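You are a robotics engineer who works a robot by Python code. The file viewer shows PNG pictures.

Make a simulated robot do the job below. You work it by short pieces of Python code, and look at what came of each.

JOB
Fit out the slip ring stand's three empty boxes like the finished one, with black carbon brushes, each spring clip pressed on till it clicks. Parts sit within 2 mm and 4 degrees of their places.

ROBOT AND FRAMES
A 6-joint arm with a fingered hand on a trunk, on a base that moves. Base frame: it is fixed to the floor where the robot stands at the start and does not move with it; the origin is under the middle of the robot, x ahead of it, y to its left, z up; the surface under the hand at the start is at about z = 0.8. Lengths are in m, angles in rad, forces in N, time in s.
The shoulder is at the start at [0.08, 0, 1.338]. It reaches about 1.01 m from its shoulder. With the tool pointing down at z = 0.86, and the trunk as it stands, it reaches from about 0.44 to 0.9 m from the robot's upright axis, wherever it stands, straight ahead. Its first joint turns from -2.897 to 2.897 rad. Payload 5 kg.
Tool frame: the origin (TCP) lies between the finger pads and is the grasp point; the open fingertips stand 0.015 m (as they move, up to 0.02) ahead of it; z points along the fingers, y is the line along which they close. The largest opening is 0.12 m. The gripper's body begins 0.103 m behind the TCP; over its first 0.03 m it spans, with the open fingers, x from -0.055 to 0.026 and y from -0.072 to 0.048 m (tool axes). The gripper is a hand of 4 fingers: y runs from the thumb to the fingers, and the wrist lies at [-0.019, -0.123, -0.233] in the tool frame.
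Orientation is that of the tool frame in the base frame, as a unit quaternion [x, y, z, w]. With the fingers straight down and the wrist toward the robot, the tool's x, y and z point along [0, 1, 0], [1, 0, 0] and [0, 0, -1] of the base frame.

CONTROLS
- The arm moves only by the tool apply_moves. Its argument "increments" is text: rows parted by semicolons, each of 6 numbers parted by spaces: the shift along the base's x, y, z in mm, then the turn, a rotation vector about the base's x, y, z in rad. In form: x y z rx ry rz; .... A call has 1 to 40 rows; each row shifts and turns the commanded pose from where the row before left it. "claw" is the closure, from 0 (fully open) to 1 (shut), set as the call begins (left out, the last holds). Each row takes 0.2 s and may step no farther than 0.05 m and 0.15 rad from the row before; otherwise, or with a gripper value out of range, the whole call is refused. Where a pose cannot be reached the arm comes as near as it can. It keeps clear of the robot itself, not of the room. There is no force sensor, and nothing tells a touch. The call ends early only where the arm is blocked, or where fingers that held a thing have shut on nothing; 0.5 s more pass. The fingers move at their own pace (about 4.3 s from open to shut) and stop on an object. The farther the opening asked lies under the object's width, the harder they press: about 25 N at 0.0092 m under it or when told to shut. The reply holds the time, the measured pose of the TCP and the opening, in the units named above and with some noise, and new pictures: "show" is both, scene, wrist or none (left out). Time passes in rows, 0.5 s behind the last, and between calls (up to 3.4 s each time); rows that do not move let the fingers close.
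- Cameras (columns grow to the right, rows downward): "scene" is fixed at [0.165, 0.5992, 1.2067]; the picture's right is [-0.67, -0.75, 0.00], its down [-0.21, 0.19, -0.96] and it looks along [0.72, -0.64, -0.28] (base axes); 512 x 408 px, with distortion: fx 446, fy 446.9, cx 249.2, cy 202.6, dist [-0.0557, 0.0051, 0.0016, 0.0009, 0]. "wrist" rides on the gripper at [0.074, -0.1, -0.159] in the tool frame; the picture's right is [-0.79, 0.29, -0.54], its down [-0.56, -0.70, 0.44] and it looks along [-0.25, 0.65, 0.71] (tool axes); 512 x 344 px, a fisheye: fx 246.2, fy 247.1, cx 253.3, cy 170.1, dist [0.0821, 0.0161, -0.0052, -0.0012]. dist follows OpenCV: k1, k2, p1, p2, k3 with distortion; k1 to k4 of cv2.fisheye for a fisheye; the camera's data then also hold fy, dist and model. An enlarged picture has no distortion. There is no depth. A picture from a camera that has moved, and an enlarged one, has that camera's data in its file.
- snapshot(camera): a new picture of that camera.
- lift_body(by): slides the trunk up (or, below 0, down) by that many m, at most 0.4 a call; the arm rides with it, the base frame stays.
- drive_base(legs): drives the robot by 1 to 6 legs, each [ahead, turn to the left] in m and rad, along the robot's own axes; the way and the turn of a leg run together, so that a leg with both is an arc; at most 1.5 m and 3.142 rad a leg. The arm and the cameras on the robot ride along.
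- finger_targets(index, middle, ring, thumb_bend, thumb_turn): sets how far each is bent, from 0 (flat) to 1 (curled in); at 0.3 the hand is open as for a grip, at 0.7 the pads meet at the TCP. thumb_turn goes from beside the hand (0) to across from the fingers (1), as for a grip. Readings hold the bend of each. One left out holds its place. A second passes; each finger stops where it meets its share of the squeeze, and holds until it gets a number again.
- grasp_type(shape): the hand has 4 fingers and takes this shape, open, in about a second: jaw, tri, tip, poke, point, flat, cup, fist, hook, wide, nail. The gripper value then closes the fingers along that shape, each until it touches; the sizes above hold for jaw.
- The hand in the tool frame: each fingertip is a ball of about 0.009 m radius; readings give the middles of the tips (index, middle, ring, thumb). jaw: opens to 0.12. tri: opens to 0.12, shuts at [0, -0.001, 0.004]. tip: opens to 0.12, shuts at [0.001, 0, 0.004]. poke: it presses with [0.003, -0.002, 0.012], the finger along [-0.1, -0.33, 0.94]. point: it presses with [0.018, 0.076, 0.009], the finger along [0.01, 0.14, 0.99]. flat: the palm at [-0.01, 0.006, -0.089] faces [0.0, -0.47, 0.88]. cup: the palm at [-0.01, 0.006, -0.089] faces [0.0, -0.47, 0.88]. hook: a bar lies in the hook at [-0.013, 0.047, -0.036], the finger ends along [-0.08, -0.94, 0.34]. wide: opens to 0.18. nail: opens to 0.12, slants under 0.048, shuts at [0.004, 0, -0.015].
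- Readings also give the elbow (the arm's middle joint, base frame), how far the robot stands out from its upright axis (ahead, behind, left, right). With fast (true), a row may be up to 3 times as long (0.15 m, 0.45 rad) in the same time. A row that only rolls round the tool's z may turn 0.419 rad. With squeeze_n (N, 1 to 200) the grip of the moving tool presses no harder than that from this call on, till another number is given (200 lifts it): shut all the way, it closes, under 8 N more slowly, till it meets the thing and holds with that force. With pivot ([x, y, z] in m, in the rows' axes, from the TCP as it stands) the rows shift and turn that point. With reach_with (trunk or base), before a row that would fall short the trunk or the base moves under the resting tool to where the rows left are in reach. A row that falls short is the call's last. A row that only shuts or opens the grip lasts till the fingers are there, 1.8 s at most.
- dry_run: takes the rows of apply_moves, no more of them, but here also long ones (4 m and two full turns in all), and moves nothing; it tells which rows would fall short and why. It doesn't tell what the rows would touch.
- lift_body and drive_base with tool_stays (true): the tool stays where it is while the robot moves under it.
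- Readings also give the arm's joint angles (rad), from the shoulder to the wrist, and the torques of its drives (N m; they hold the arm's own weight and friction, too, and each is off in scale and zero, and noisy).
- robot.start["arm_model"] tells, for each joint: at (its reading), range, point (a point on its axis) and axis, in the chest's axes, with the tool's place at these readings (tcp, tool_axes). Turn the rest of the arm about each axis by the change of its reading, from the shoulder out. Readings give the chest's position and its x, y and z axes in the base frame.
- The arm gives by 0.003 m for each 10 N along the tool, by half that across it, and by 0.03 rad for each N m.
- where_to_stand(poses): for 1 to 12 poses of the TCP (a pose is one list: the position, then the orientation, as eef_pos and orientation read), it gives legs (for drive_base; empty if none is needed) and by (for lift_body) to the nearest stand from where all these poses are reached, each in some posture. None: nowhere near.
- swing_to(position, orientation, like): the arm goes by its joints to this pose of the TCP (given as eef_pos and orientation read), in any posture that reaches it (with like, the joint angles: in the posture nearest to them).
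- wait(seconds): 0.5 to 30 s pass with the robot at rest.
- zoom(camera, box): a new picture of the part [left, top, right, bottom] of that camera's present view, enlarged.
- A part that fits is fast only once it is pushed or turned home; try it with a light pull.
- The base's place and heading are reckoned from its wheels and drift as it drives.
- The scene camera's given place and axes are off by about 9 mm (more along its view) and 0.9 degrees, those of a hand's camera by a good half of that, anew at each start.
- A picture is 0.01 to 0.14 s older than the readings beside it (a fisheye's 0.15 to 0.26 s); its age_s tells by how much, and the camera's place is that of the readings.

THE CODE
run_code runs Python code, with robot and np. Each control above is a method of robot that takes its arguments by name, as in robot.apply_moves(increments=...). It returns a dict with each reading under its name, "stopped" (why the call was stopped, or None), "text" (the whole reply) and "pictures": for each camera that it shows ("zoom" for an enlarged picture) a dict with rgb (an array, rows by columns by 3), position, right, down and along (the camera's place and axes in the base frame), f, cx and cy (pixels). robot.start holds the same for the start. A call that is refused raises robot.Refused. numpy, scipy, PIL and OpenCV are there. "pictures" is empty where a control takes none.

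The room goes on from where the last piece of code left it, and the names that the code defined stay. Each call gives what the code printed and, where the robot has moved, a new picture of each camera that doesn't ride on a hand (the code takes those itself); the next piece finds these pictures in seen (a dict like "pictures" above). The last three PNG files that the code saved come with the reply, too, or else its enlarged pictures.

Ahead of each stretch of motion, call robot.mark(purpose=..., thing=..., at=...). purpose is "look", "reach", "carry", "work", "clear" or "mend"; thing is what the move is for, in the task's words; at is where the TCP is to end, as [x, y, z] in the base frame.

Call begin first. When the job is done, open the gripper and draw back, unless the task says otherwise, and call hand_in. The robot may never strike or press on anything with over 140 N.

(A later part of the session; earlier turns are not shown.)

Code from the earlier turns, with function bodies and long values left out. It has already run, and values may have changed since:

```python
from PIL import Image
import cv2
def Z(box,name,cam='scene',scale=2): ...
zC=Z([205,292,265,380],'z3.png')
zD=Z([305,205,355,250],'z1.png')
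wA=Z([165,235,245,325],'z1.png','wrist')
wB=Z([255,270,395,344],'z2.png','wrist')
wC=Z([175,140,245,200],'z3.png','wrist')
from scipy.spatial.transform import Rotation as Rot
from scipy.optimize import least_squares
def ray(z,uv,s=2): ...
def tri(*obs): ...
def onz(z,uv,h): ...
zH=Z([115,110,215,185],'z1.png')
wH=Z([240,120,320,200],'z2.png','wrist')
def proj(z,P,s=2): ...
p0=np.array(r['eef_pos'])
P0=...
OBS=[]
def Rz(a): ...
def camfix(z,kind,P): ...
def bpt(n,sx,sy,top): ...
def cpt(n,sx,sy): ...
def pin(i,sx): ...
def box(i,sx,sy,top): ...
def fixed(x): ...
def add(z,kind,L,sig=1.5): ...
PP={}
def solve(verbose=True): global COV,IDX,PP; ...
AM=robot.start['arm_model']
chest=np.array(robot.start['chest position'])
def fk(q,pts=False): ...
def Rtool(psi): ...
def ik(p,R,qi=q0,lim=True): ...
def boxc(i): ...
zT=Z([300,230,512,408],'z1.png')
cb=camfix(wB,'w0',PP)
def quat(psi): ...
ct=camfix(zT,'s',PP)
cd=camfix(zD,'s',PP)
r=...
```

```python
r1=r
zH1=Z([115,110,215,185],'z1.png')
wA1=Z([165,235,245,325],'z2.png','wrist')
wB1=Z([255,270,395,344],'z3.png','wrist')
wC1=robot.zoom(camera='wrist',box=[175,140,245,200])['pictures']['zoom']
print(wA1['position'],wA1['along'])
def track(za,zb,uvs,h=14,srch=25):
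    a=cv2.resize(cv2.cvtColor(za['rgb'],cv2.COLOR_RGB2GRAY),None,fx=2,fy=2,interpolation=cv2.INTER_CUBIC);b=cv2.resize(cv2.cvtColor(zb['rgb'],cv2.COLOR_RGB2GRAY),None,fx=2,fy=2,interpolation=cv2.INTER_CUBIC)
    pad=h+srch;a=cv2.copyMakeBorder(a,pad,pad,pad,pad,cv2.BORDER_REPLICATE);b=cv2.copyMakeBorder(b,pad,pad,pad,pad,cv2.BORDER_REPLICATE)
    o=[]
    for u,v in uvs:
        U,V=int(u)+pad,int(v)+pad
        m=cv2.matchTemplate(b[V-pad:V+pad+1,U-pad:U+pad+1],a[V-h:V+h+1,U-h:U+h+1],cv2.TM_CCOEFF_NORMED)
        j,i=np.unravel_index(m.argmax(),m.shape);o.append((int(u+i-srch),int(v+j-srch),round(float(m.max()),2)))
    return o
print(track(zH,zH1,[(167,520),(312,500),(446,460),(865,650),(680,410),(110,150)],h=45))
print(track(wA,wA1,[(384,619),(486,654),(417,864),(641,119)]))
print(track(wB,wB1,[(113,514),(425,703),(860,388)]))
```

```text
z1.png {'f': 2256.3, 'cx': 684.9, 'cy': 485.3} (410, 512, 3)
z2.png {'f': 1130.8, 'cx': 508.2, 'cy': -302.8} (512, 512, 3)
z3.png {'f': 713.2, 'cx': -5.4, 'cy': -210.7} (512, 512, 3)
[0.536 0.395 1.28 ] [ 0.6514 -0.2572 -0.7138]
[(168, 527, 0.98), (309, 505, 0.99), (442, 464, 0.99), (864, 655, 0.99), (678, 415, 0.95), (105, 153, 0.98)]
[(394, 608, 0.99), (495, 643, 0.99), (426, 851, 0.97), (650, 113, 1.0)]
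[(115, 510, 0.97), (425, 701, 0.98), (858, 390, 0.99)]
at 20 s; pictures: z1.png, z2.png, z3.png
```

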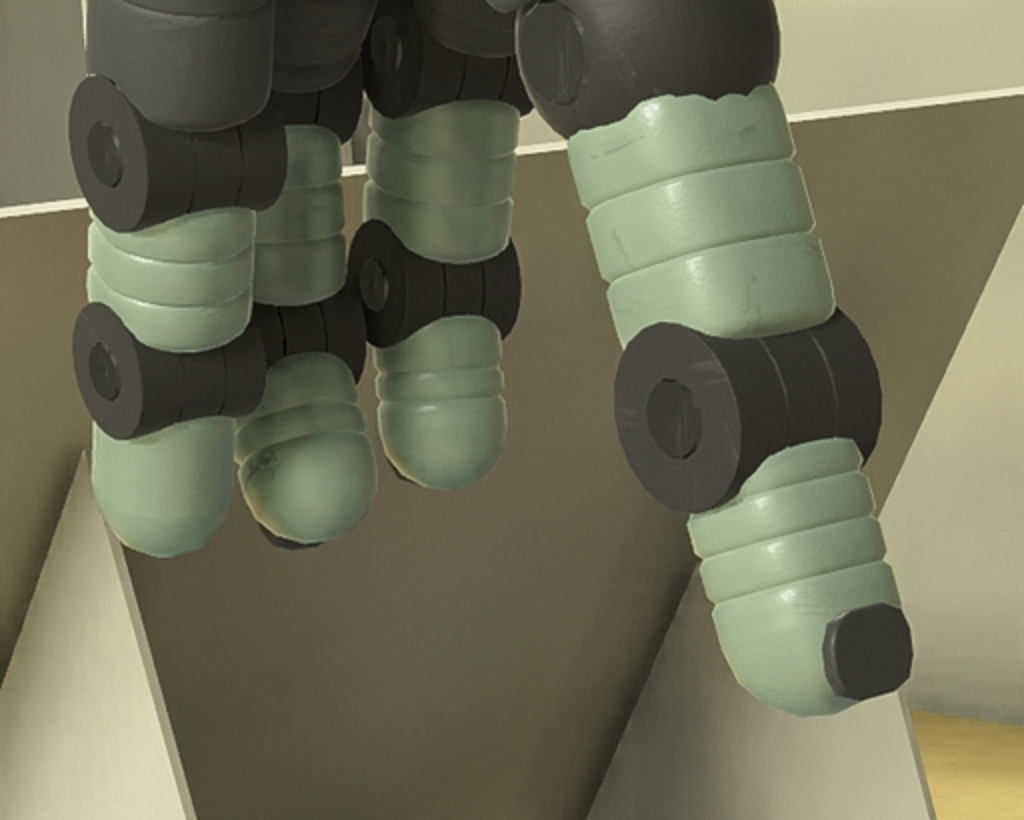

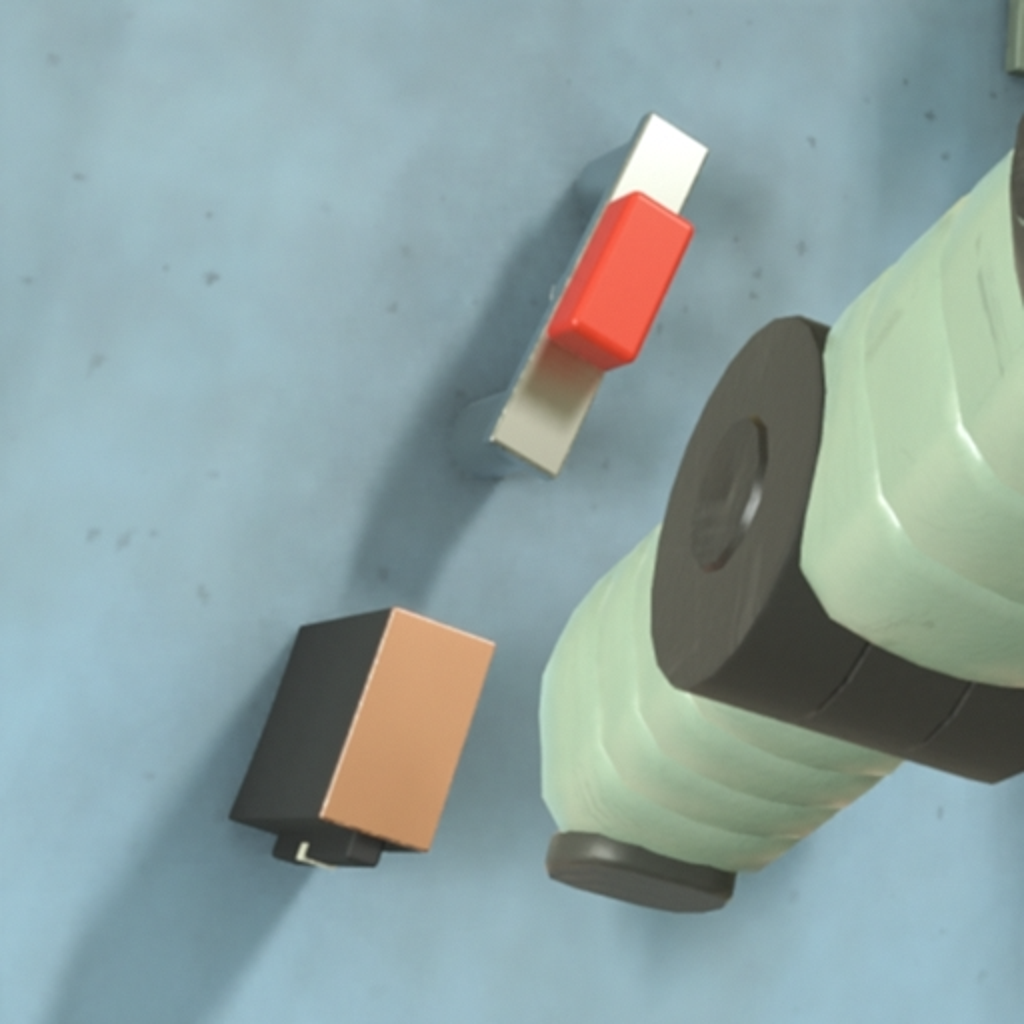

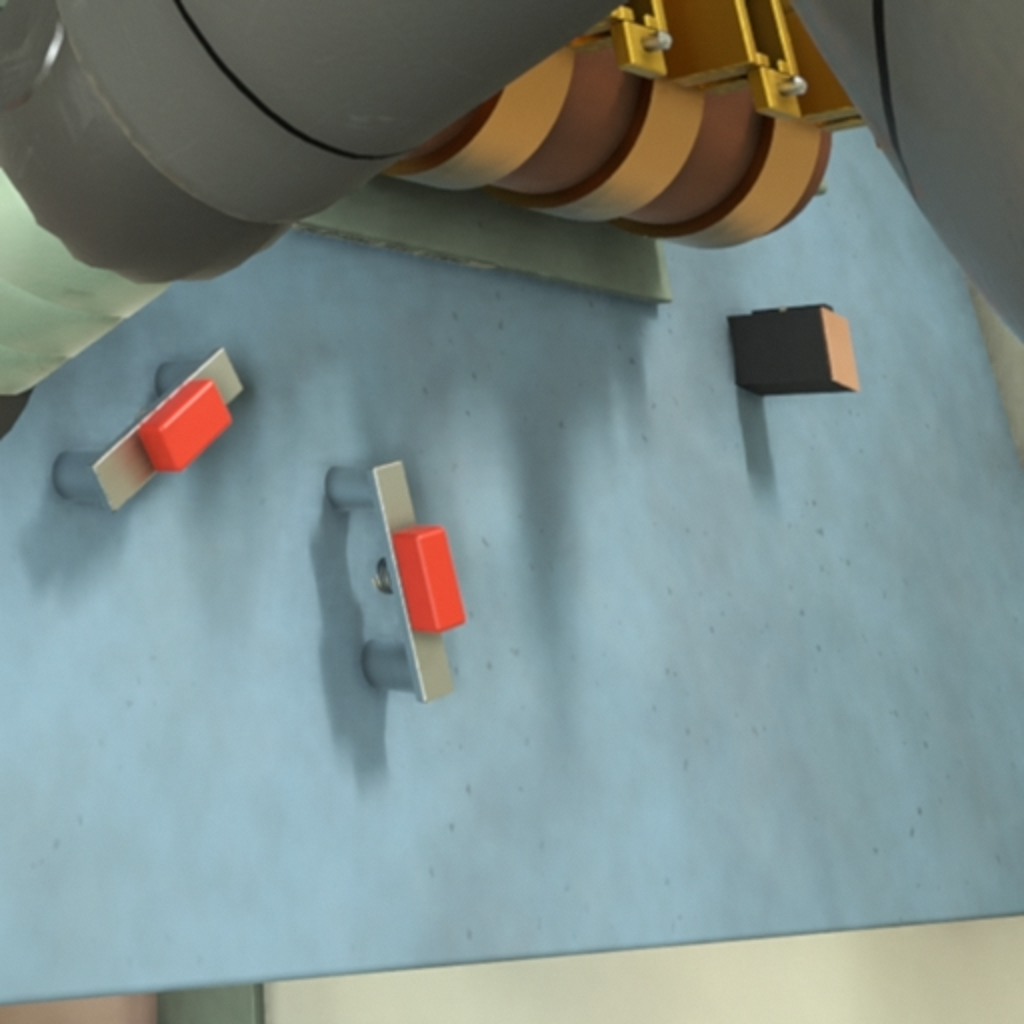

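```python
P0['v_w0']=([0]*6,[.02,.02,.001,.001,.001,.03])
old=list(OBS)
for za,zb in((wA,wA1),(wB,wB1),(wC,wC1)):
    L=[(o[2],o[3]) for o in old[:97] if o[1]=='w0' and o[0]['f']==za['f']]
    t=track(za,zb,[l[1] for l in L])
    add(zb,'w1',[(l[0],x[:2]) for l,x in zip(L,t) if x[2]>.9],2)
P0['v_w1']=([0]*6,[.0005]*3+[.001]*3)
# mount model (nominal), from the start
Rc0=np.stack([wA['right'],wA['down'],wA['along']],1)
Rm=np.array(AM['tool_axes'])@Rc0;U,_,Vt=np.linalg.svd(Rm);Rm=U@Vt
pm=np.array(AM['tool_axes'])@(wA['position']-p0)
def toolpose(z):
    Rc=np.stack([z['right'],z['down'],z['along']],1);R=Rc@Rm.T;U,_,Vt=np.linalg.svd(R);R=U@Vt
    return z['position']-R@pm,R
print(pm,toolpose(wA1)[0],r1['eef_pos'],Rot.from_matrix(toolpose(wA1)[1]).as_quat())
def inhand(z,kind,x):
    p,R=toolpose(z);c=np.array(z['position'])
    def fn(P):
        e=P['v_'+kind];xx=x(P) if callable(x) else np.array(x)
        return c+e[:3]+Rot.from_rotvec(e[3:]).as_matrix()@(p+R@xx-c)
    return fn
del OBS[97:104]
ft=r1['fingertips']
add(zH1,'s',[(inhand(wA1,'w1',ft[i]),uv) for i,uv in enumerate([(163,488),(309,475),(442,426),(804,625)])],8)
add(dict(wA1,f=wH['f'],cx=wH['cx'],cy=wH['cy']),'w1',[(inhand(wA1,'w1',ft[0]),(288,520)),(inhand(wA1,'w1',ft[1]),(500,676))],12)
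add(wA1,'w1',[(inhand(wA1,'w1',ft[3]),(700,725))],25)
solve()
cmd={'p':np.array(r1['eef_pos']),'R':toolpose(wA1)[1]}
def mkrows(way,vmax=.04,wmax=.14,rad=.03,ease=True):
    """way: list of (p,R); smooth path through them from the commanded pose"""
    ps=[cmd['p']]+[np.array(w[0],float) for w in way];Rs=[cmd['R']]+[w[1] for w in way]
    DP=[ps[0]];DR=[Rs[0]];
    rv=[np.zeros(3)];seg=[0.]
    for i in range(1,len(ps)):
        w=Rot.from_matrix(Rs[i]@Rs[i-1].T).as_rotvec()
        n=max(2,int(50*max(np.linalg.norm(ps[i]-ps[i-1])/vmax,np.linalg.norm(w)/wmax)))
        for k in range(1,n+1): DP.append(ps[i-1]+(ps[i]-ps[i-1])*k/n);seg.append(i-1+k/n)
    DP=np.array(DP);seg=np.array(seg);m=int(50*rad/vmax)
    if len(way)>1 and m>0:
        ext=np.r_[np.repeat(DP[:1],m,0),DP,np.repeat(DP[-1:],m,0)];k=np.ones(m+1)/(m+1)
        DP=np.stack([np.convolve(ext[:,j],k,'valid') for j in range(3)],1)
        seg=np.convolve(np.r_[[0]*m,seg,[seg[-1]]*m],k,'valid')
    L=(len(DP)-1)/50
    n=int(np.ceil(L+1.0)) if (ease and L>1) else max(1,int(np.ceil(L-1e-6)))
    wts=np.ones(n)
    if ease and L>1: wts[0]=wts[-1]=.5
    s=np.r_[0,np.cumsum(wts)]/wts.sum()*(len(DP)-1)
    out=[]
    for x in s:
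        p=np.array([np.interp(x,np.arange(len(DP)),DP[:,j]) for j in range(3)]);g=np.interp(x,np.arange(len(DP)),seg)
        i=min(int(g),len(ps)-2);R=Rot.from_rotvec(Rot.from_matrix(Rs[i+1]@Rs[i].T).as_rotvec()*(g-i)).as_matrix()@Rs[i];out.append((p,R))
    rows=[np.r_[1000*(b[0]-a[0]),Rot.from_matrix(b[1]@a[1].T).as_rotvec()] for a,b in zip(out,out[1:])]
    return rows,out
def txt(rows): return '; '.join(' '.join(['%.3f'%v for v in r[:3]]+['%.5f'%v for v in r[3:]]) for r in rows)
LOG=[]
def rep(r):
    global last
    last=r;R=Rot.from_quat(r['orientation']).as_matrix();LOG.append((cmd['p'].copy(),cmd['R'].copy(),{k:v for k,v in r.items() if k!='pictures'}))
    print('t',r['t'],'stop',r['stopped'],'pos',r['eef_pos'],'err mm',(1000*(np.array(r['eef_pos'])-cmd['p'])).round(1),'rot deg',np.degrees(Rot.from_matrix(R@cmd['R'].T).as_rotvec()).round(2),'w',r['width'])
    print('  tips',r['fingertips'],'bend',r['bend']);print('  q',r['joint angles'],'tq',r['joint torques'],'chest',r['chest position'])
def go(way,extra=0,kw={},**k):
    rows,out=mkrows(way,**k);rows+=[np.zeros(6)]*extra
    r=robot.apply_moves(increments=txt(rows),**kw)
    cmd['p']=np.array(way[-1][0],float);cmd['R']=way[-1][1];rep(r);return r
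def dry(way,**k):
    rows,out=mkrows(way,**k);print(len(rows),robot.dry_run(increments=txt(rows))['text'])
psi=np.degrees(PP['B1'][2])-90;Rg=Rtool(psi)
pg=np.r_[PP['B1'][:2],.89]+Rg[:,0]*.0025
way=[(pg+[0,0,.05],Rtool(psi-6)),(pg,Rg)]
print(psi,pg);print(np.array(mkrows(way)[0]).round(2));dry(way)
```

```text
[ 0.075  -0.0993 -0.1596] [0.6348 0.319  1.1206] [0.635, 0.3193, 1.12] [ 0.7091  0.7051 -0.0012  0.001 ]
sc_p [ 0.0007 -0.0083 -0.021 ] +- [0.0028 0.0011 0.0056]
sc_r [ 0.0055  0.0096 -0.0016] +- [0.0008 0.0047 0.0016]
wr_p [ 0.0019  0.0048 -0.0017] +- [0.0008 0.001  0.002 ]
wr_r [0.0093 0.0014 0.0013] +- [0.0031 0.0026 0.0036]
tz [0.7969] +- [0.0034]
bd [0.0317 0.0197 0.0513] +- [0.0003 0.0002 0.0005]
cd [0.0714 0.0152 0.0285] +- [0.0007 0.0002 0.0004]
B1 [0.5983 0.2481 3.2342] +- [0.0014 0.0014 0.0062]
B2 [0.6575 0.1542 2.4137] +- [0.0017 0.0021 0.009 ]
B3 [ 0.843  -0.3166  0.1187] +- [0.0039 0.0071 0.0104]
B4 [ 0.8733  0.3333 -1.1534] +- [0.0029 0.0014 0.0066]
C1 [ 0.6857  0.2387 -0.0498] +- [0.0016 0.0014 0.0057]
C2 [ 0.6729  0.0469 -0.6809] +- [0.002  0.0031 0.0062]
C3 [ 0.6664 -0.0729  0.5004] +- [0.0024 0.0043 0.0082]
S [0.8225 0.0693 3.4166] +- [0.0026 0.0032 0.0053]
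sd [0.0803 0.0281 0.9806 0.9718 0.021  0.0149 0.036 ] +- [0.0009 0.0003 0.0018 0.0018 0.0002 0.0002 0.0004]
v_w0 [ 0.0014 -0.0066 -0.0007  0.0002 -0.0001 -0.0099] +- [0.0007 0.0006 0.0006 0.0008 0.0009 0.0012]
v_w1 [ 0.     -0.      0.0001 -0.0001 -0.0001  0.0001] +- [0.0005 0.0005 0.0005 0.0008 0.0009 0.001 ]
cost 38.54043112906082 135
[(128, 's', (163, 488), [-5.4, 1.8]), (131, 's', (804, 625), [6.4, -2.3]), (134, 'w1', (700, 725), [-10.8, -10.0])]
95.30574518656292 [0.5958 0.2478 0.89  ]
[[ -0.53  -0.97  -2.44   0.     0.     0.02]
 [ -3.11  -5.68 -14.3    0.     0.     0.12]
 [ -3.3   -6.01 -15.14   0.     0.     0.13]
 [ -3.3   -6.01 -15.14   0.     0.     0.13]
 [ -3.3   -6.01 -15.14   0.     0.     0.13]
 [ -3.3   -6.01 -15.14   0.     0.     0.13]
 [ -3.3   -6.01 -15.14   0.     0.     0.13]
 [ -3.3   -6.01 -15.14   0.     0.     0.13]
 [ -3.3   -6.01 -15.14   0.     0.     0.13]
 [ -3.3   -6.01 -15.14   0.     0.     0.13]
 [ -3.3   -6.01 -15.14   0.     0.     0.13]
 [ -3.3   -6.01 -15.14   0.     0.     0.13]
 [ -2.51  -4.58 -20.53   0.     0.     0.12]
 [ -0.07  -0.13 -35.25   0.     0.     0.07]
 [  0.     0.    -6.09   0.     0.     0.01]]
15 every row is in reach
fingertips at the last pose, as now bent (base frame): [[0.581, 0.314, 0.887], [0.603, 0.317, 0.886], [0.624, 0.319, 0.891], [0.602, 0.177, 0.889]]
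at 20 s; pictures: scene
```

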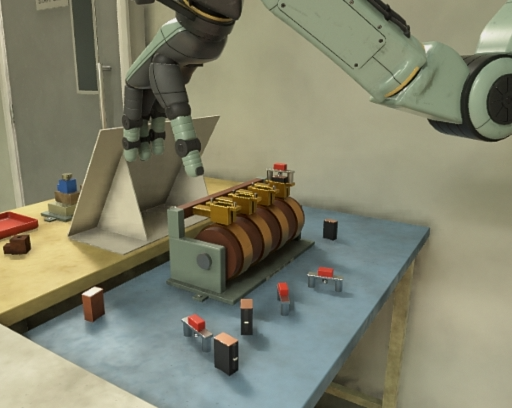

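```python
robot.mark(purpose='reach',thing='black carbon brush',at=[pg[0],pg[1],0.846])
r2=go(way,kw=dict(claw=0.62))
w=robot.snapshot(camera='wrist')['pictures']['wrist'];print(toolpose(w)[0])
Image.fromarray(w['rgb']).resize((1024,688),Image.LANCZOS).save('z1.png')
def boxaround(cam,P,half):
    z=robot.snapshot(camera=cam)['pictures'][cam]
    c=camfix(z,'s' if cam=='scene' else 'w',PP);d=np.array(P)-c['position'];x=np.array([[[d@c['right'],d@c['down'],d@c['along']]]])
    K=np.array([[z['f'],0,z['cx']],[0,z['fy'],z['cy']],[0,0,1]])
    uv=(cv2.projectPoints if cam=='scene' else cv2.fisheye.projectPoints)(x,np.zeros(3),np.zeros(3),K,np.array(z['dist']))[0].ravel()
    H,W=z['rgb'].shape[:2];hy=half*(0.8 if cam=='scene' else 1)
    u=np.clip(uv[0],half,W-half);v=np.clip(uv[1],hy,H-hy)
    return [int(round(u-half)),int(round(v-hy)),int(round(u+half)),int(round(v+hy))]
def ZP(cam,P,half,name): return Z(boxaround(cam,P,half),name,cam)
s2=ZP('scene',[.598,.248,.86],48,'z2.png')
w2=ZP('wrist',[.598,.248,.86],45,'z3.png')
```

```text
t 23.2 stop None pos [0.596, 0.2476, 0.8913] err mm [ 0.2 -0.2  1.3] rot deg [0.22 0.13 0.31] w 0.0457
  tips [[0.0077, 0.0319, 0.0048], [-0.0141, 0.0318, 0.0057], [-0.036, 0.0327, 0.0001], [0.0001, -0.033, 0.0036]] bend [0.54, 0.55, 0.55, 0.55, 1.0]
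  q [-1.031, 0.305, 0.0, 1.356, 0.525, -1.276, -0.979] tq [1.28, 18.76, 0.6, 8.77, 1.11, 0.41, 0.48] chest [0.1818, -0.1913, 1.5083]
[0.5992 0.2471 0.8899]
z2.png {'f': 2359.4, 'cx': 380.1, 'cy': -482.1} (410, 512, 3)
z3.png {'f': 1309.8, 'cx': 365.9, 'cy': -68.5} (512, 512, 3)
at 23 s; pictures: scene, z1.png, z2.png, z3.png
```

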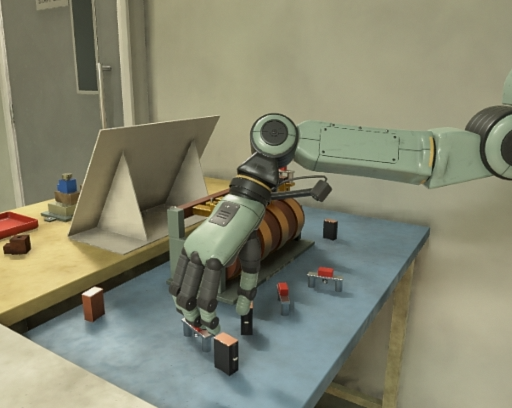

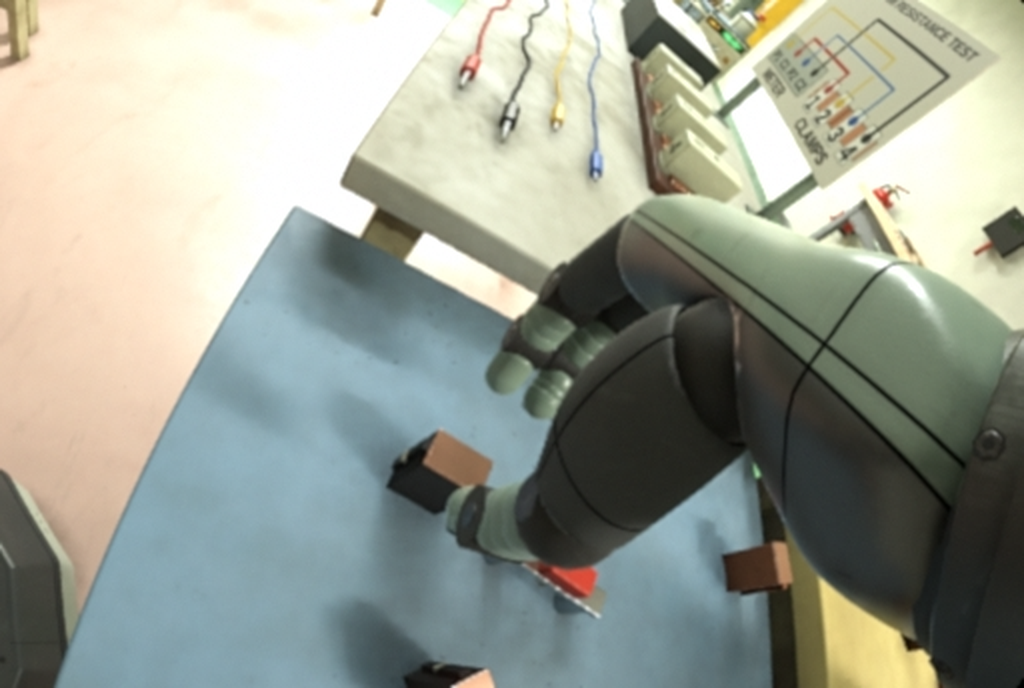

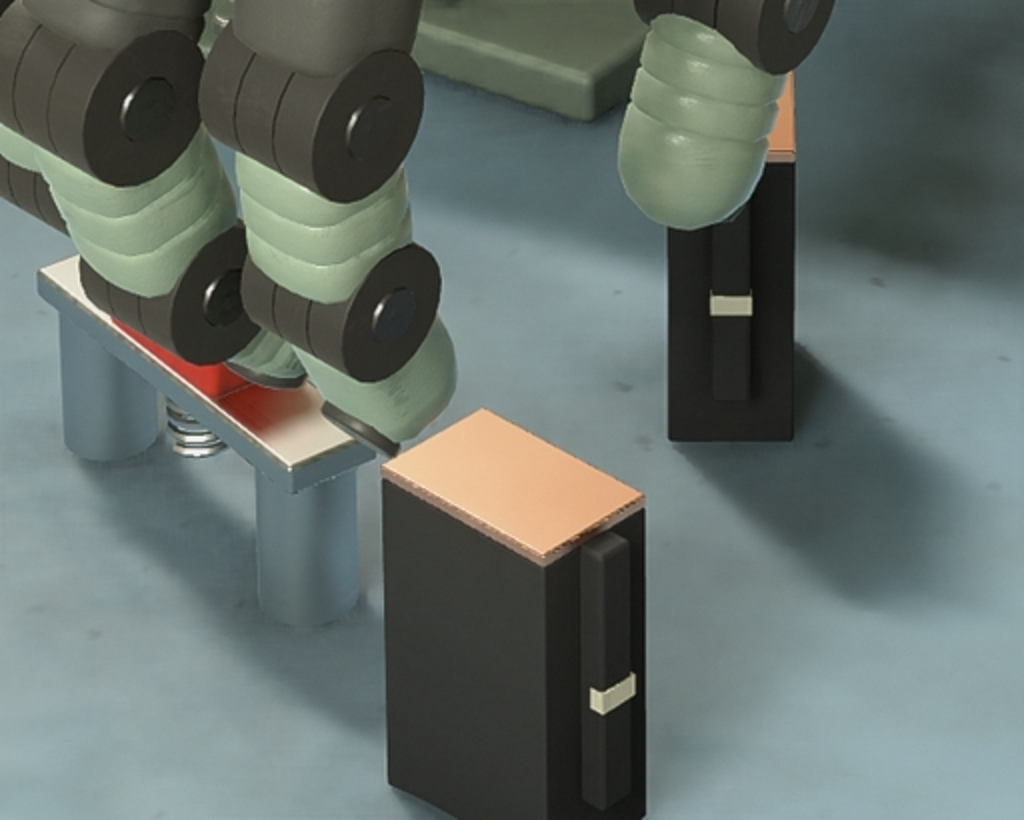

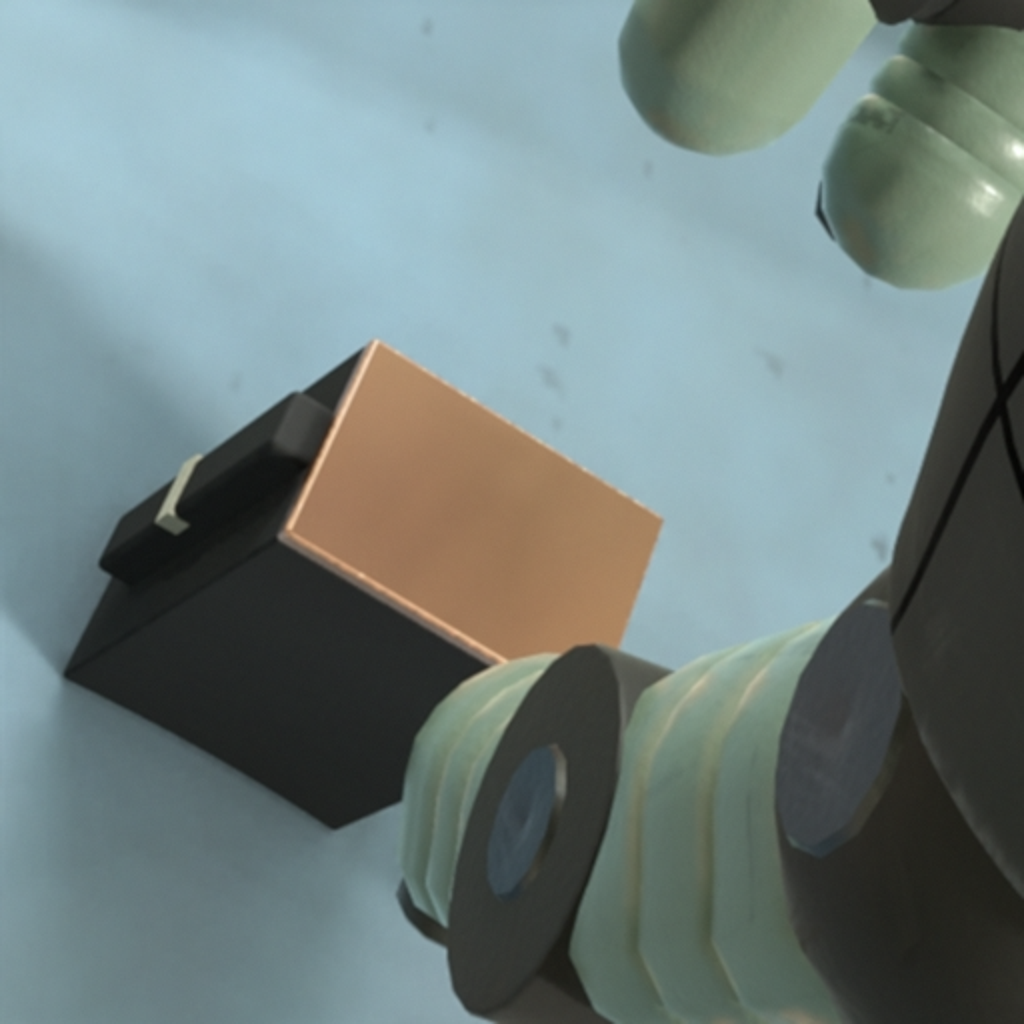

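```python
for z,r in((wA,robot.start),(wA1,r1),(w2,r2)):
    R=Rot.from_quat(r['orientation']).as_matrix();Rc=np.stack([z['right'],z['down'],z['along']],1)
    print(z['position'],R.T@(z['position']-r['eef_pos']),Rot.from_matrix(R.T@Rc@Rm.T).as_rotvec(),r['orientation'])
    a,b=fk(np.array(r['joint angles']));C=np.array(r['chest axes']).T
    print('   fk',C@(a-chest)+r['chest position'],r['eef_pos'],Rot.from_matrix(C@b@R.T).as_rotvec())
w2b=ZP('wrist',[.873,.333,.825],42,'z1.png')
w2c=ZP('wrist',[.657,.154,.83],42,'z2.png')
w2d=ZP('wrist',[.70,.238,.82],42,'z3.png')
print(w2b['position'],w2c['position'],w['position'])
```

```text
[0.5371 0.3995 1.2814] [ 0.0749 -0.0993 -0.1596] [-0.0001  0.0002 -0.0002] [0.707, 0.707, 0.0, 0.0]
   fk [0.6363 0.3253 1.1211] [0.6364, 0.3246, 1.1218] [ 0.0012 -0.0004 -0.0006]
[0.536 0.395 1.28 ] [ 0.0745 -0.0997 -0.1602] [-0.0011  0.0012 -0.0001] [0.709, 0.705, -0.002, 0.001]
   fk [0.633  0.3177 1.1204] [0.635, 0.3193, 1.12] [-0.0002  0.      0.0009]
[0.5345 0.1406 1.0493] [ 0.072  -0.0998 -0.1583] [ 0.0017 -0.0011 -0.0004] [-0.049, 0.999, 0.002, -0.001]
   fk [0.5957 0.2467 0.8909] [0.596, 0.2476, 0.8913] [-0.0032 -0.0034 -0.0004]
z1.png {'f': 1006.2, 'cx': -356.3, 'cy': -307.5} (512, 512, 3)
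z2.png {'f': 1153.1, 'cx': 400.5, 'cy': -434.7} (512, 512, 3)
z3.png {'f': 1175.0, 'cx': 85.4, 'cy': -406.3} (512, 512, 3)
[0.5345 0.1406 1.0493] [0.5345 0.1406 1.0493] [0.5345 0.1406 1.0493]
at 23 s; pictures: z1.png, z2.png, z3.png
```

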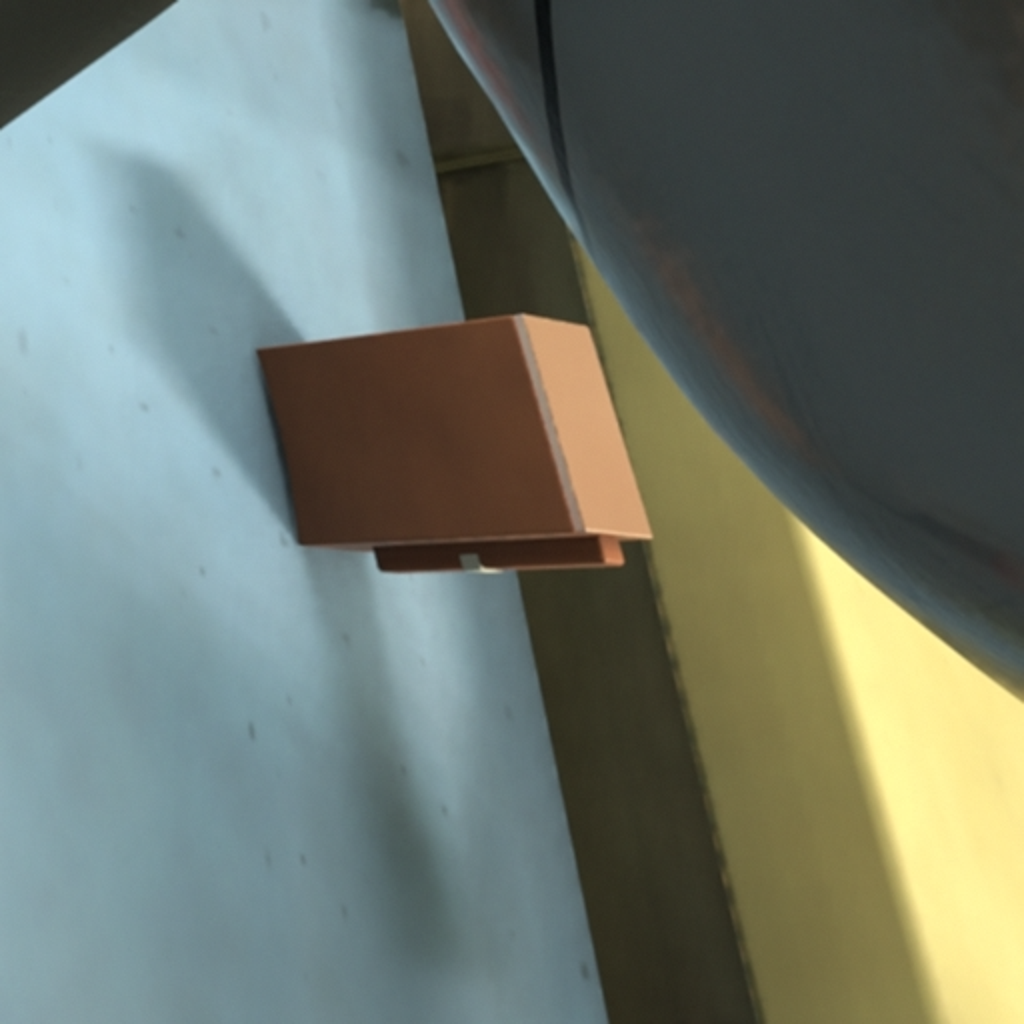

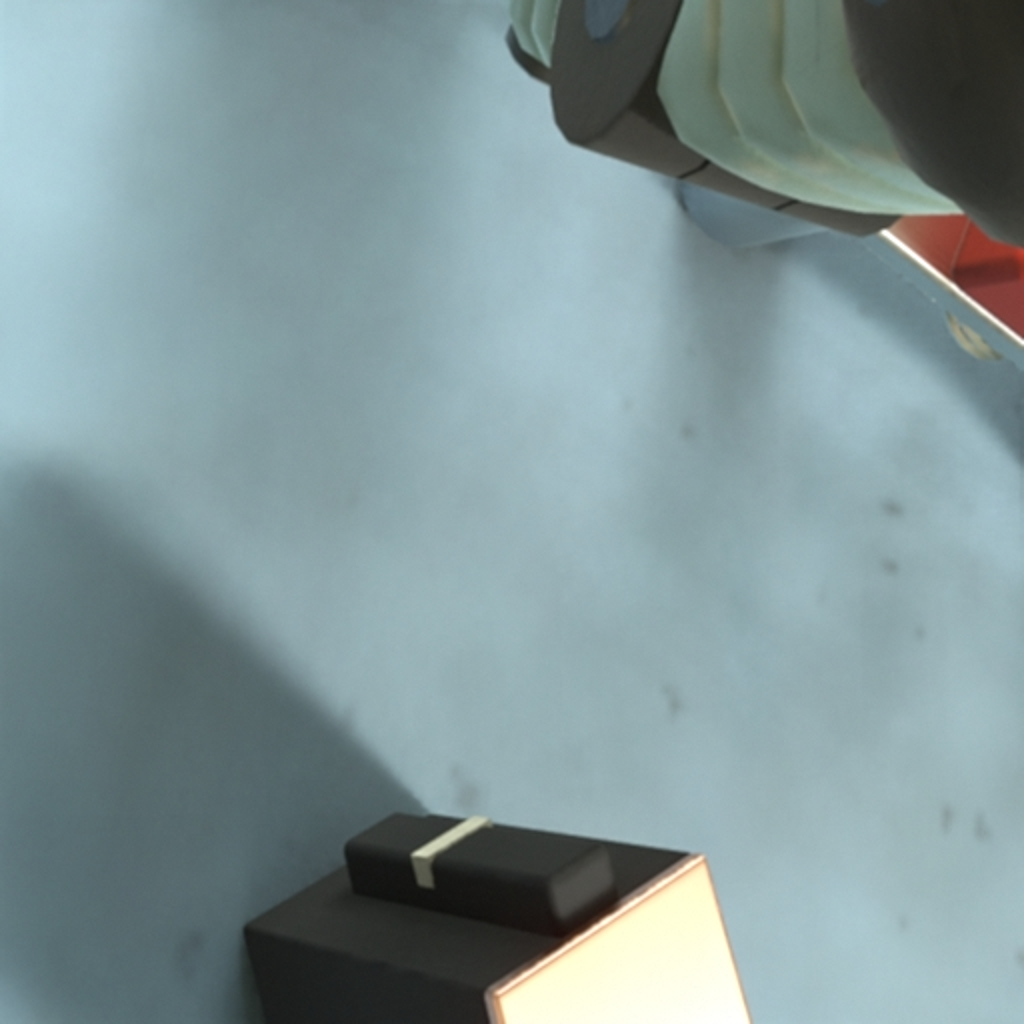

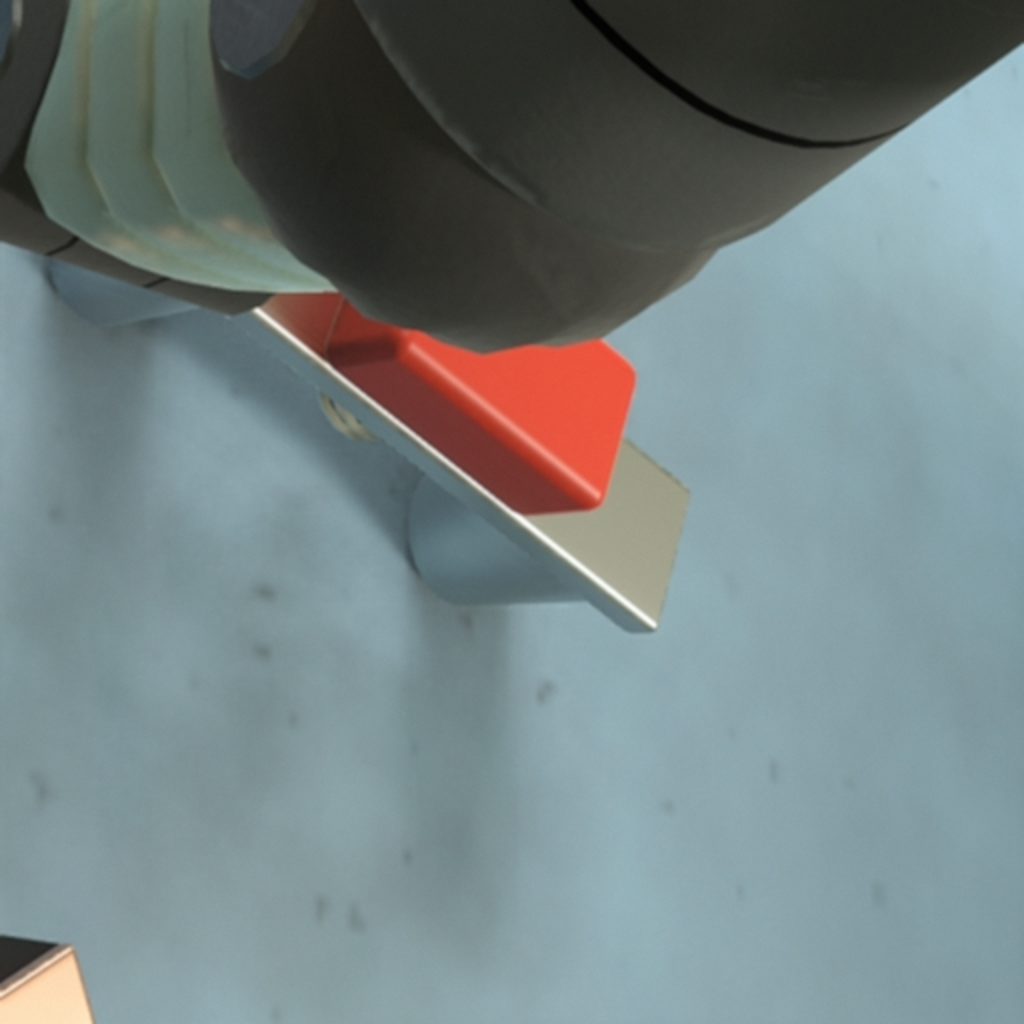

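```python
pm=np.array([.074,-.1,-.159])
del OBS[128:135]
ft=r1['fingertips']
add(zH1,'s',[(inhand(wA1,'w1',ft[i]),uv) for i,uv in enumerate([(163,488),(309,475),(442,426),(804,625)])],8)
add(dict(wA1,f=wH['f'],cx=wH['cx'],cy=wH['cy']),'w1',[(inhand(wA1,'w1',ft[0]),(288,520)),(inhand(wA1,'w1',ft[1]),(500,676))],12)
add(wA1,'w1',[(inhand(wA1,'w1',ft[3]),(700,725))],25)
add(w2,'w2',[(bpt('B1',1,-1,1),(377,340)),(bpt('B1',-1,-1,1),(664,521)),(bpt('B1',1,1,1),(286,531)),(bpt('B1',1,1,0),(64,676)),(bpt('B1',-1,1,0),(335,829))],2)
add(w2b,'w2',[(bpt('B4',-1,-1,1),(522,314)),(bpt('B4',-1,1,1),(588,326)),(bpt('B4',1,1,1),(653,539)),(bpt('B4',1,-1,1),(585,531)),(bpt('B4',-1,-1,0),(257,350)),(bpt('B4',1,-1,0),(300,544))],2)
add(w2c,'w2',[(bpt('B2',1,-1,1),(705,856)),(bpt('B2',1,1,1),(494,993)),(bpt('B2',1,1,0),(244,929))],2.5)
add(w2d,'w2',[(cpt('C1',1,1),(691,491)),(cpt('C1',1,-1),(657,630))],2)
ft=r2['fingertips']
add(w2,'w2',[(inhand(w2,'w2',ft[0]),(722,51)),(inhand(w2,'w2',ft[1]),(927,186))],10)
add(s2,'s',[(inhand(w2,'w2',ft[3]),(690,158))],6)
for k in('v_w1','v_w2'): P0[k]=([0]*6,[.0008]*3+[.0015]*3)
solve();print(toolpose(w2)[0])
```

```text
sc_p [ 0.0011 -0.0096 -0.0185] +- [0.0026 0.0008 0.0027]
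sc_r [ 0.0053  0.0063 -0.0028] +- [0.0007 0.0043 0.0013]
wr_p [ 0.0019  0.0037 -0.0011] +- [0.0006 0.0008 0.001 ]
wr_r [0.0093 0.0006 0.0008] +- [0.0027 0.0022 0.0032]
tz [0.7993] +- [0.0013]
bd [0.0316 0.0196 0.0511] +- [0.0002 0.0001 0.0002]
cd [0.0711 0.0151 0.0284] +- [0.0003 0.0002 0.0002]
B1 [0.5992 0.2492 3.2364] +- [0.0008 0.0007 0.0054]
B2 [0.6583 0.156  2.4163] +- [0.001  0.0009 0.0075]
B3 [ 0.8446 -0.3118  0.1222] +- [0.0029 0.0033 0.0102]
B4 [ 0.8724  0.3351 -1.15  ] +- [0.0015 0.0013 0.006 ]
C1 [ 0.6862  0.2403 -0.0459] +- [0.0008 0.0008 0.0053]
C2 [ 0.6741  0.0494 -0.6774] +- [0.0013 0.0013 0.006 ]
C3 [ 0.668  -0.0699  0.5045] +- [0.0018 0.0018 0.008 ]
S [0.8229 0.0721 3.42  ] +- [0.0016 0.0017 0.0049]
sd [0.0799 0.028  0.9822 0.9733 0.0209 0.0148 0.0358] +- [0.0004 0.0002 0.0008 0.0008 0.0002 0.0002 0.0003]
v_w0 [ 0.0012 -0.0067 -0.0006 -0.     -0.     -0.0071] +- [0.0008 0.0008 0.0007 0.0008 0.0009 0.0017]
v_w1 [-0.0001 -0.0001  0.0003 -0.0003  0.0002  0.0027] +- [0.0007 0.0007 0.0006 0.001  0.0012 0.0016]
v_w2 [ 0.0001  0.0001 -0.0001  0.0004  0.0004 -0.0029] +- [0.0007 0.0007 0.0007 0.0013 0.0013 0.0017]
cost 46.279037244462565 154
[(128, 's', (163, 488), [-8.0, 2.3]), (131, 's', (804, 625), [5.6, -0.9]), (132, 'w1', (288, 520), [-3.1, -6.1]), (134, 'w1', (700, 725), [-15.3, -6.7]), (151, 'w2', (722, 51), [5.3, -1.4]), (152, 'w2', (927, 186), [-6.6, 5.7])]
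[0.5982 0.2477 0.8905]
at 23 s; pictures: none, as the robot has not moved
```

```python
pgrip=cmd['p']+[-.0013,.0012,-.0416]
robot.mark(purpose='reach',thing='black carbon brush',at=pgrip.tolist())
r=go([(pgrip,cmd['R'])],vmax=.02)
w=robot.snapshot(camera='wrist')['pictures']['wrist'];print(toolpose(w)[0],1000*(toolpose(w)[0]-cmd['p']))
def grip(claw,n=1,**kw):
    r=robot.apply_moves(increments=txt([np.zeros(6)]*n),claw=claw,**kw);rep(r);return r
r3=grip(1.0,squeeze_n=12)
s3=ZP('scene',[.598,.248,.84],48,'z2.png')
w3=ZP('wrist',[.598,.248,.835],45,'z3.png');print(toolpose(w3)[0],1000*(toolpose(w3)[0]-cmd['p']))
```

```text
t 24.4 stop None pos [0.594, 0.2474, 0.8499] err mm [-0.5 -1.6  1.5] rot deg [0.22 0.13 0.2 ] w 0.0457
  tips [[0.0077, 0.0319, 0.0048], [-0.0141, 0.0318, 0.0057], [-0.036, 0.0327, 0.0001], [0.0001, -0.033, 0.0036]] bend [0.54, 0.55, 0.55, 0.55, 1.0]
  q [-1.035, 0.311, 0.0, 1.227, 0.548, -1.168, -1.04] tq [1.22, 18.77, 0.79, 8.03, 1.13, 0.42, 0.43] chest [0.1821, -0.191, 1.5083]
[0.5946 0.2482 0.8508] [ 0.051  -0.8041  2.3688]
t 26.3 stop None pos [0.5939, 0.2475, 0.8495] err mm [-0.6 -1.5  1.1] rot deg [0.22 0.13 0.2 ] w 0.0123
  tips [[0.0076, 0.0125, 0.006], [-0.0143, 0.0164, 0.0047], [-0.0355, 0.0081, 0.0003], [0.0001, -0.0193, 0.0036]] bend [0.66, 0.65, 0.7, 0.63, 1.0]
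  q [-1.035, 0.311, 0.0, 1.225, 0.548, -1.166, -1.04] tq [1.96, 19.3, 0.49, 8.54, 1.2, 0.33, 0.44] chest [0.182, -0.1909, 1.5083]
z2.png {'f': 2357.4, 'cx': 374.8, 'cy': -550.9} (410, 512, 3)
z3.png {'f': 1318.1, 'cx': 297.9, 'cy': -68.9} (512, 512, 3)
[0.5944 0.2483 0.8504] [-0.0705 -0.7004  2.0028]
at 26 s; pictures: scene, z2.png, z3.png
```

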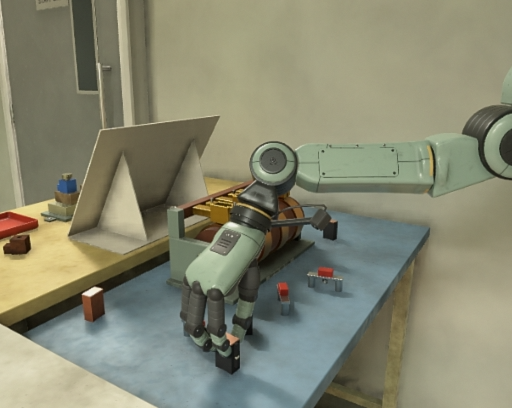

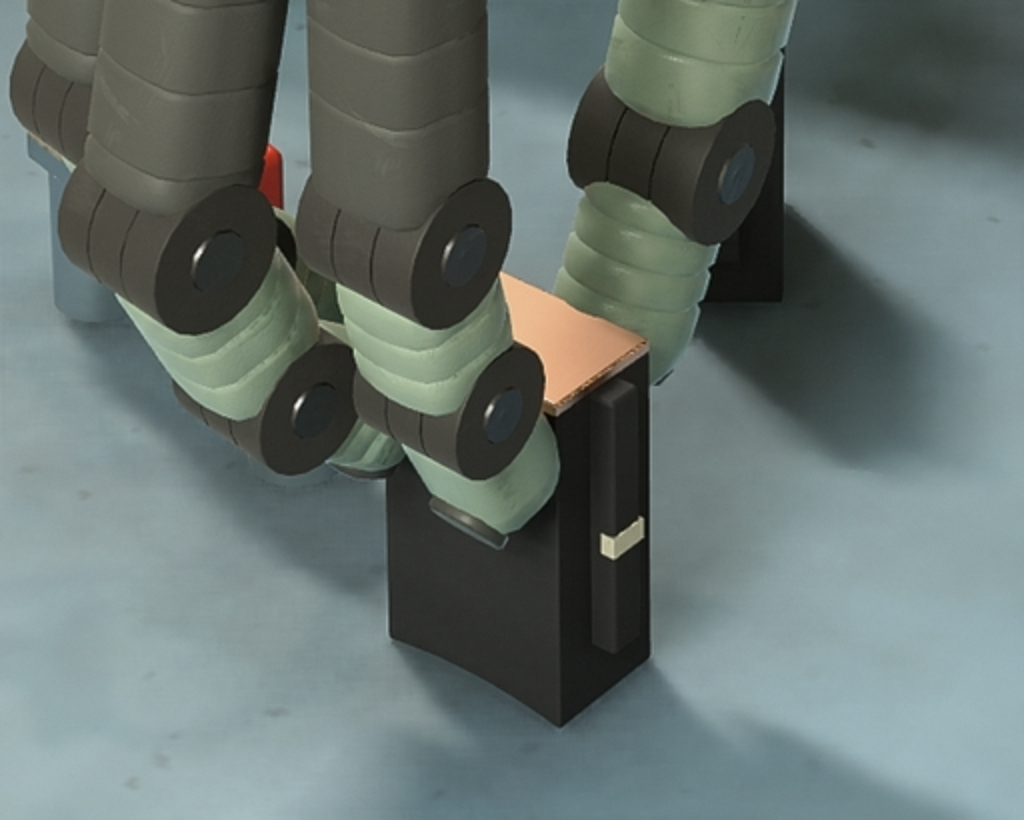

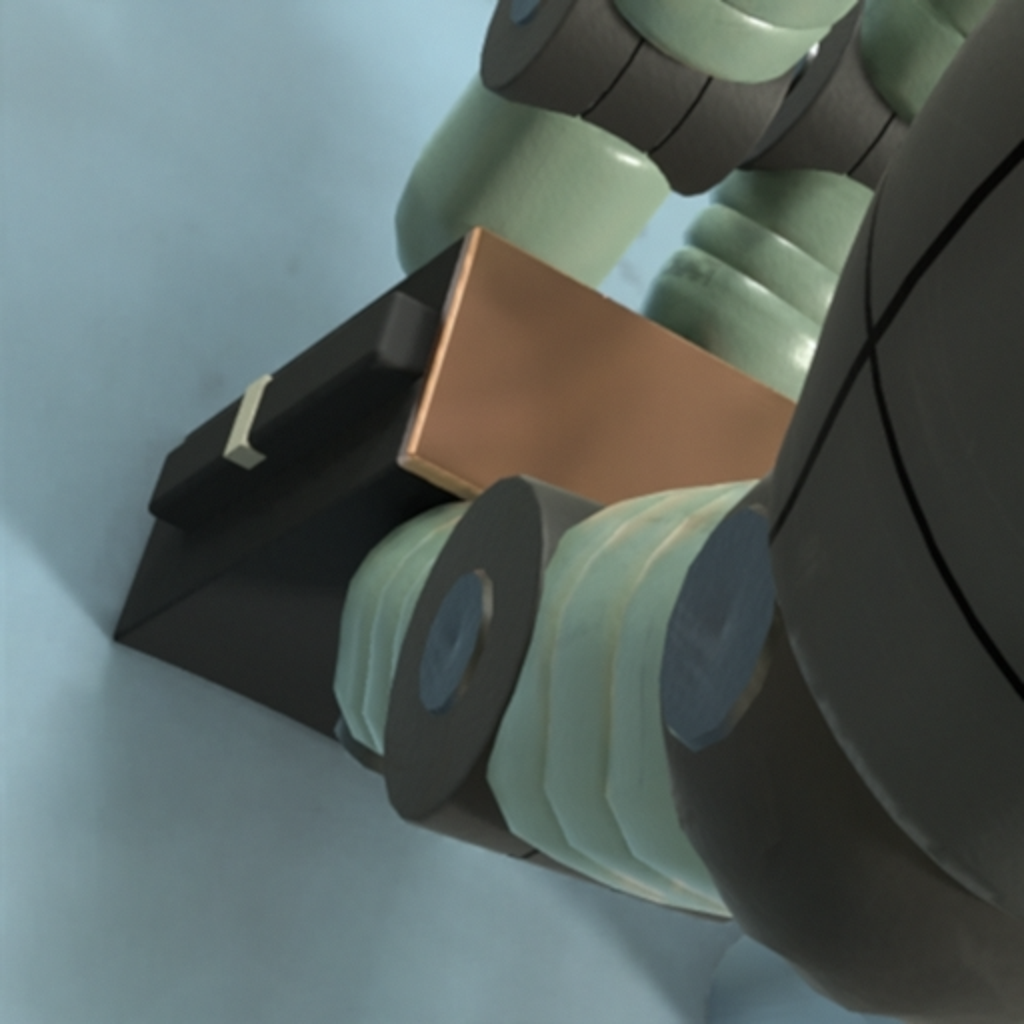

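```python
P0['mk']=([.0202,.003,.0275,.025],[.003]*4)  # mark: front x, half w, top z, bottom z
def mloc(P,sy,top): return np.array([P['mk'][0],sy*P['mk'][1],P['mk'][2 if top else 3]])
def mpt(n,sy,top): return lambda P: np.r_[P[n][:2],P['tz']]+Rz(P[n][2])@mloc(P,sy,top)
add(zC,'s',[(mpt('B1',-1,1),(504,622)),(mpt('B1',1,1),(536,604)),(mpt('B1',-1,0),(504,638)),(mpt('B1',1,0),(536,621)),(mpt('B2',-1,1),(602,275)),(mpt('B2',1,1),(637,275)),(mpt('B2',-1,0),(602,291)),(mpt('B2',1,0),(637,291))],2)
add(w2,'w2',[(mpt('B1',1,1),(170,513)),(mpt('B1',-1,1),(199,455)),(mpt('B1',1,0),(156,522))],2)
solve(False);print(PP['mk'])
def BL(sx,sy,top): return PP['bd']*[sx/2,sy/2,top]
def ML(sy,top): return mloc(PP,sy,top)
def fitpose(views,p,R,prior=None,show=True):
    """views: [(cam, [(local pt or (a,b) edge, uv)], sigma)]"""
    def res(x,raw=False):
        Rr=Rot.from_rotvec(x[3:6]).as_matrix()@R;o=[]
        for c,L,sg in views:
            for m,uv in L:
                m=np.array(m);q=proj(c,np.atleast_2d(m)@Rr.T+p+x[:3])
                if m.ndim==1: e=q[0]-uv
                else:
                    t=(q[1]-q[0])/np.linalg.norm(q[1]-q[0]);d=np.array(uv)-q[0];e=np.array([t[0]*d[1]-t[1]*d[0]])
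                o.append(e if raw else e/sg)
        if raw: return o
        if prior is not None: o.append(x/np.array(prior))
        return np.concatenate(o)
    s=least_squares(res,np.zeros(6),x_scale=[.001]*3+[.02]*3,loss='soft_l1',f_scale=2)
    sd=np.sqrt(np.diag(np.linalg.inv(s.jac.T@s.jac)))
    if show: print(' res',[e.round(1).tolist() for e in res(s.x,True)],'sd mm',(sd[:3]*1000).round(2),'deg',np.degrees(sd[3:]).round(2))
    return p+s.x[:3],Rot.from_rotvec(s.x[3:]).as_matrix()@R
def eul(R): return Rot.from_matrix(R).as_euler('ZYX',degrees=True).round(2)
Ls=[(BL(1,1,1),(648,341)),(BL(1,-1,1),(555,405)),(BL(1,-1,0),(560,727)),(BL(1,1,0),(650,657)),(BL(-1,-1,0),(390,636)),(ML(-1,1),(613,541)),(ML(1,1),(644,520)),(ML(-1,0),(613,559)),((BL(1,1,1),BL(-1,1,1)),(505,272))]
Lw=[(BL(1,-1,1),(480,228)),(BL(1,1,1),(408,456)),(BL(1,1,0),(113,638)),(ML(1,1),(243,443)),(ML(1,0),(224,457)),(ML(-1,1),(268,375)),((BL(1,-1,1),BL(-1,-1,1)),(795,403)),((BL(1,1,0),BL(-1,1,0)),(335,739))]
pb,Rb=np.r_[PP['B1'][:2],PP['tz']],Rz(PP['B1'][2])
for v in([(camfix(s3,'s',PP),Ls,1.5)],[(camfix(w3,'w',PP),Lw[:-1],2)],[(camfix(s3,'s',PP),Ls,1.5),(camfix(w3,'w',PP),Lw[:-1],3)]):
    p_,R_=fitpose(v,pb,Rb);print(p_,eul(R_))
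pt,Rt=toolpose(w3);hp,hR=Rt.T@(p_-pt),Rt.T@R_;print(hp,eul(hR))
```

```text
[0.0201 0.0032 0.0281 0.025 ]
 res [[0.9, -0.8], [0.6, 0.3], [-0.8, 0.5], [0.4, -0.4], [0.6, 0.1], [-0.2, -0.2], [-1.3, -1.4], [-0.1, 1.3], [0.5]] sd mm [1.85 1.53 1.77] deg [0.33 0.27 0.39]
[0.5991 0.2467 0.8003] [-170.78    0.16    0.42]
 res [[0.1, -1.5], [0.5, -0.0], [0.6, -0.6], [-0.9, 2.0], [0.7, -0.1], [-0.6, -0.4], [-0.9]] sd mm [0.28 0.66 1.24] deg [0.34 0.28 0.43]
[0.5981 0.2461 0.8015] [-170.36    0.49    0.11]
 res [[3.4, 0.4], [3.3, 1.5], [-0.0, 1.2], [1.0, 0.4], [1.0, -0.0], [1.6, 0.9], [0.4, -0.2], [1.6, 2.4], [-0.0], [5.6, -0.0], [6.4, -1.5], [6.5, -0.9], [5.5, 1.8], [7.2, -0.3], [5.7, 0.2], [-1.3]] sd mm [0.13 0.15 0.1 ] deg [0.23 0.19 0.31]
[0.5989 0.2468 0.8004] [-170.66    0.47    0.34]
[-0.0043 -0.002   0.05  ] [  -3.85   -0.54 -179.54]
at 26 s; pictures: none, as the robot has not moved
```

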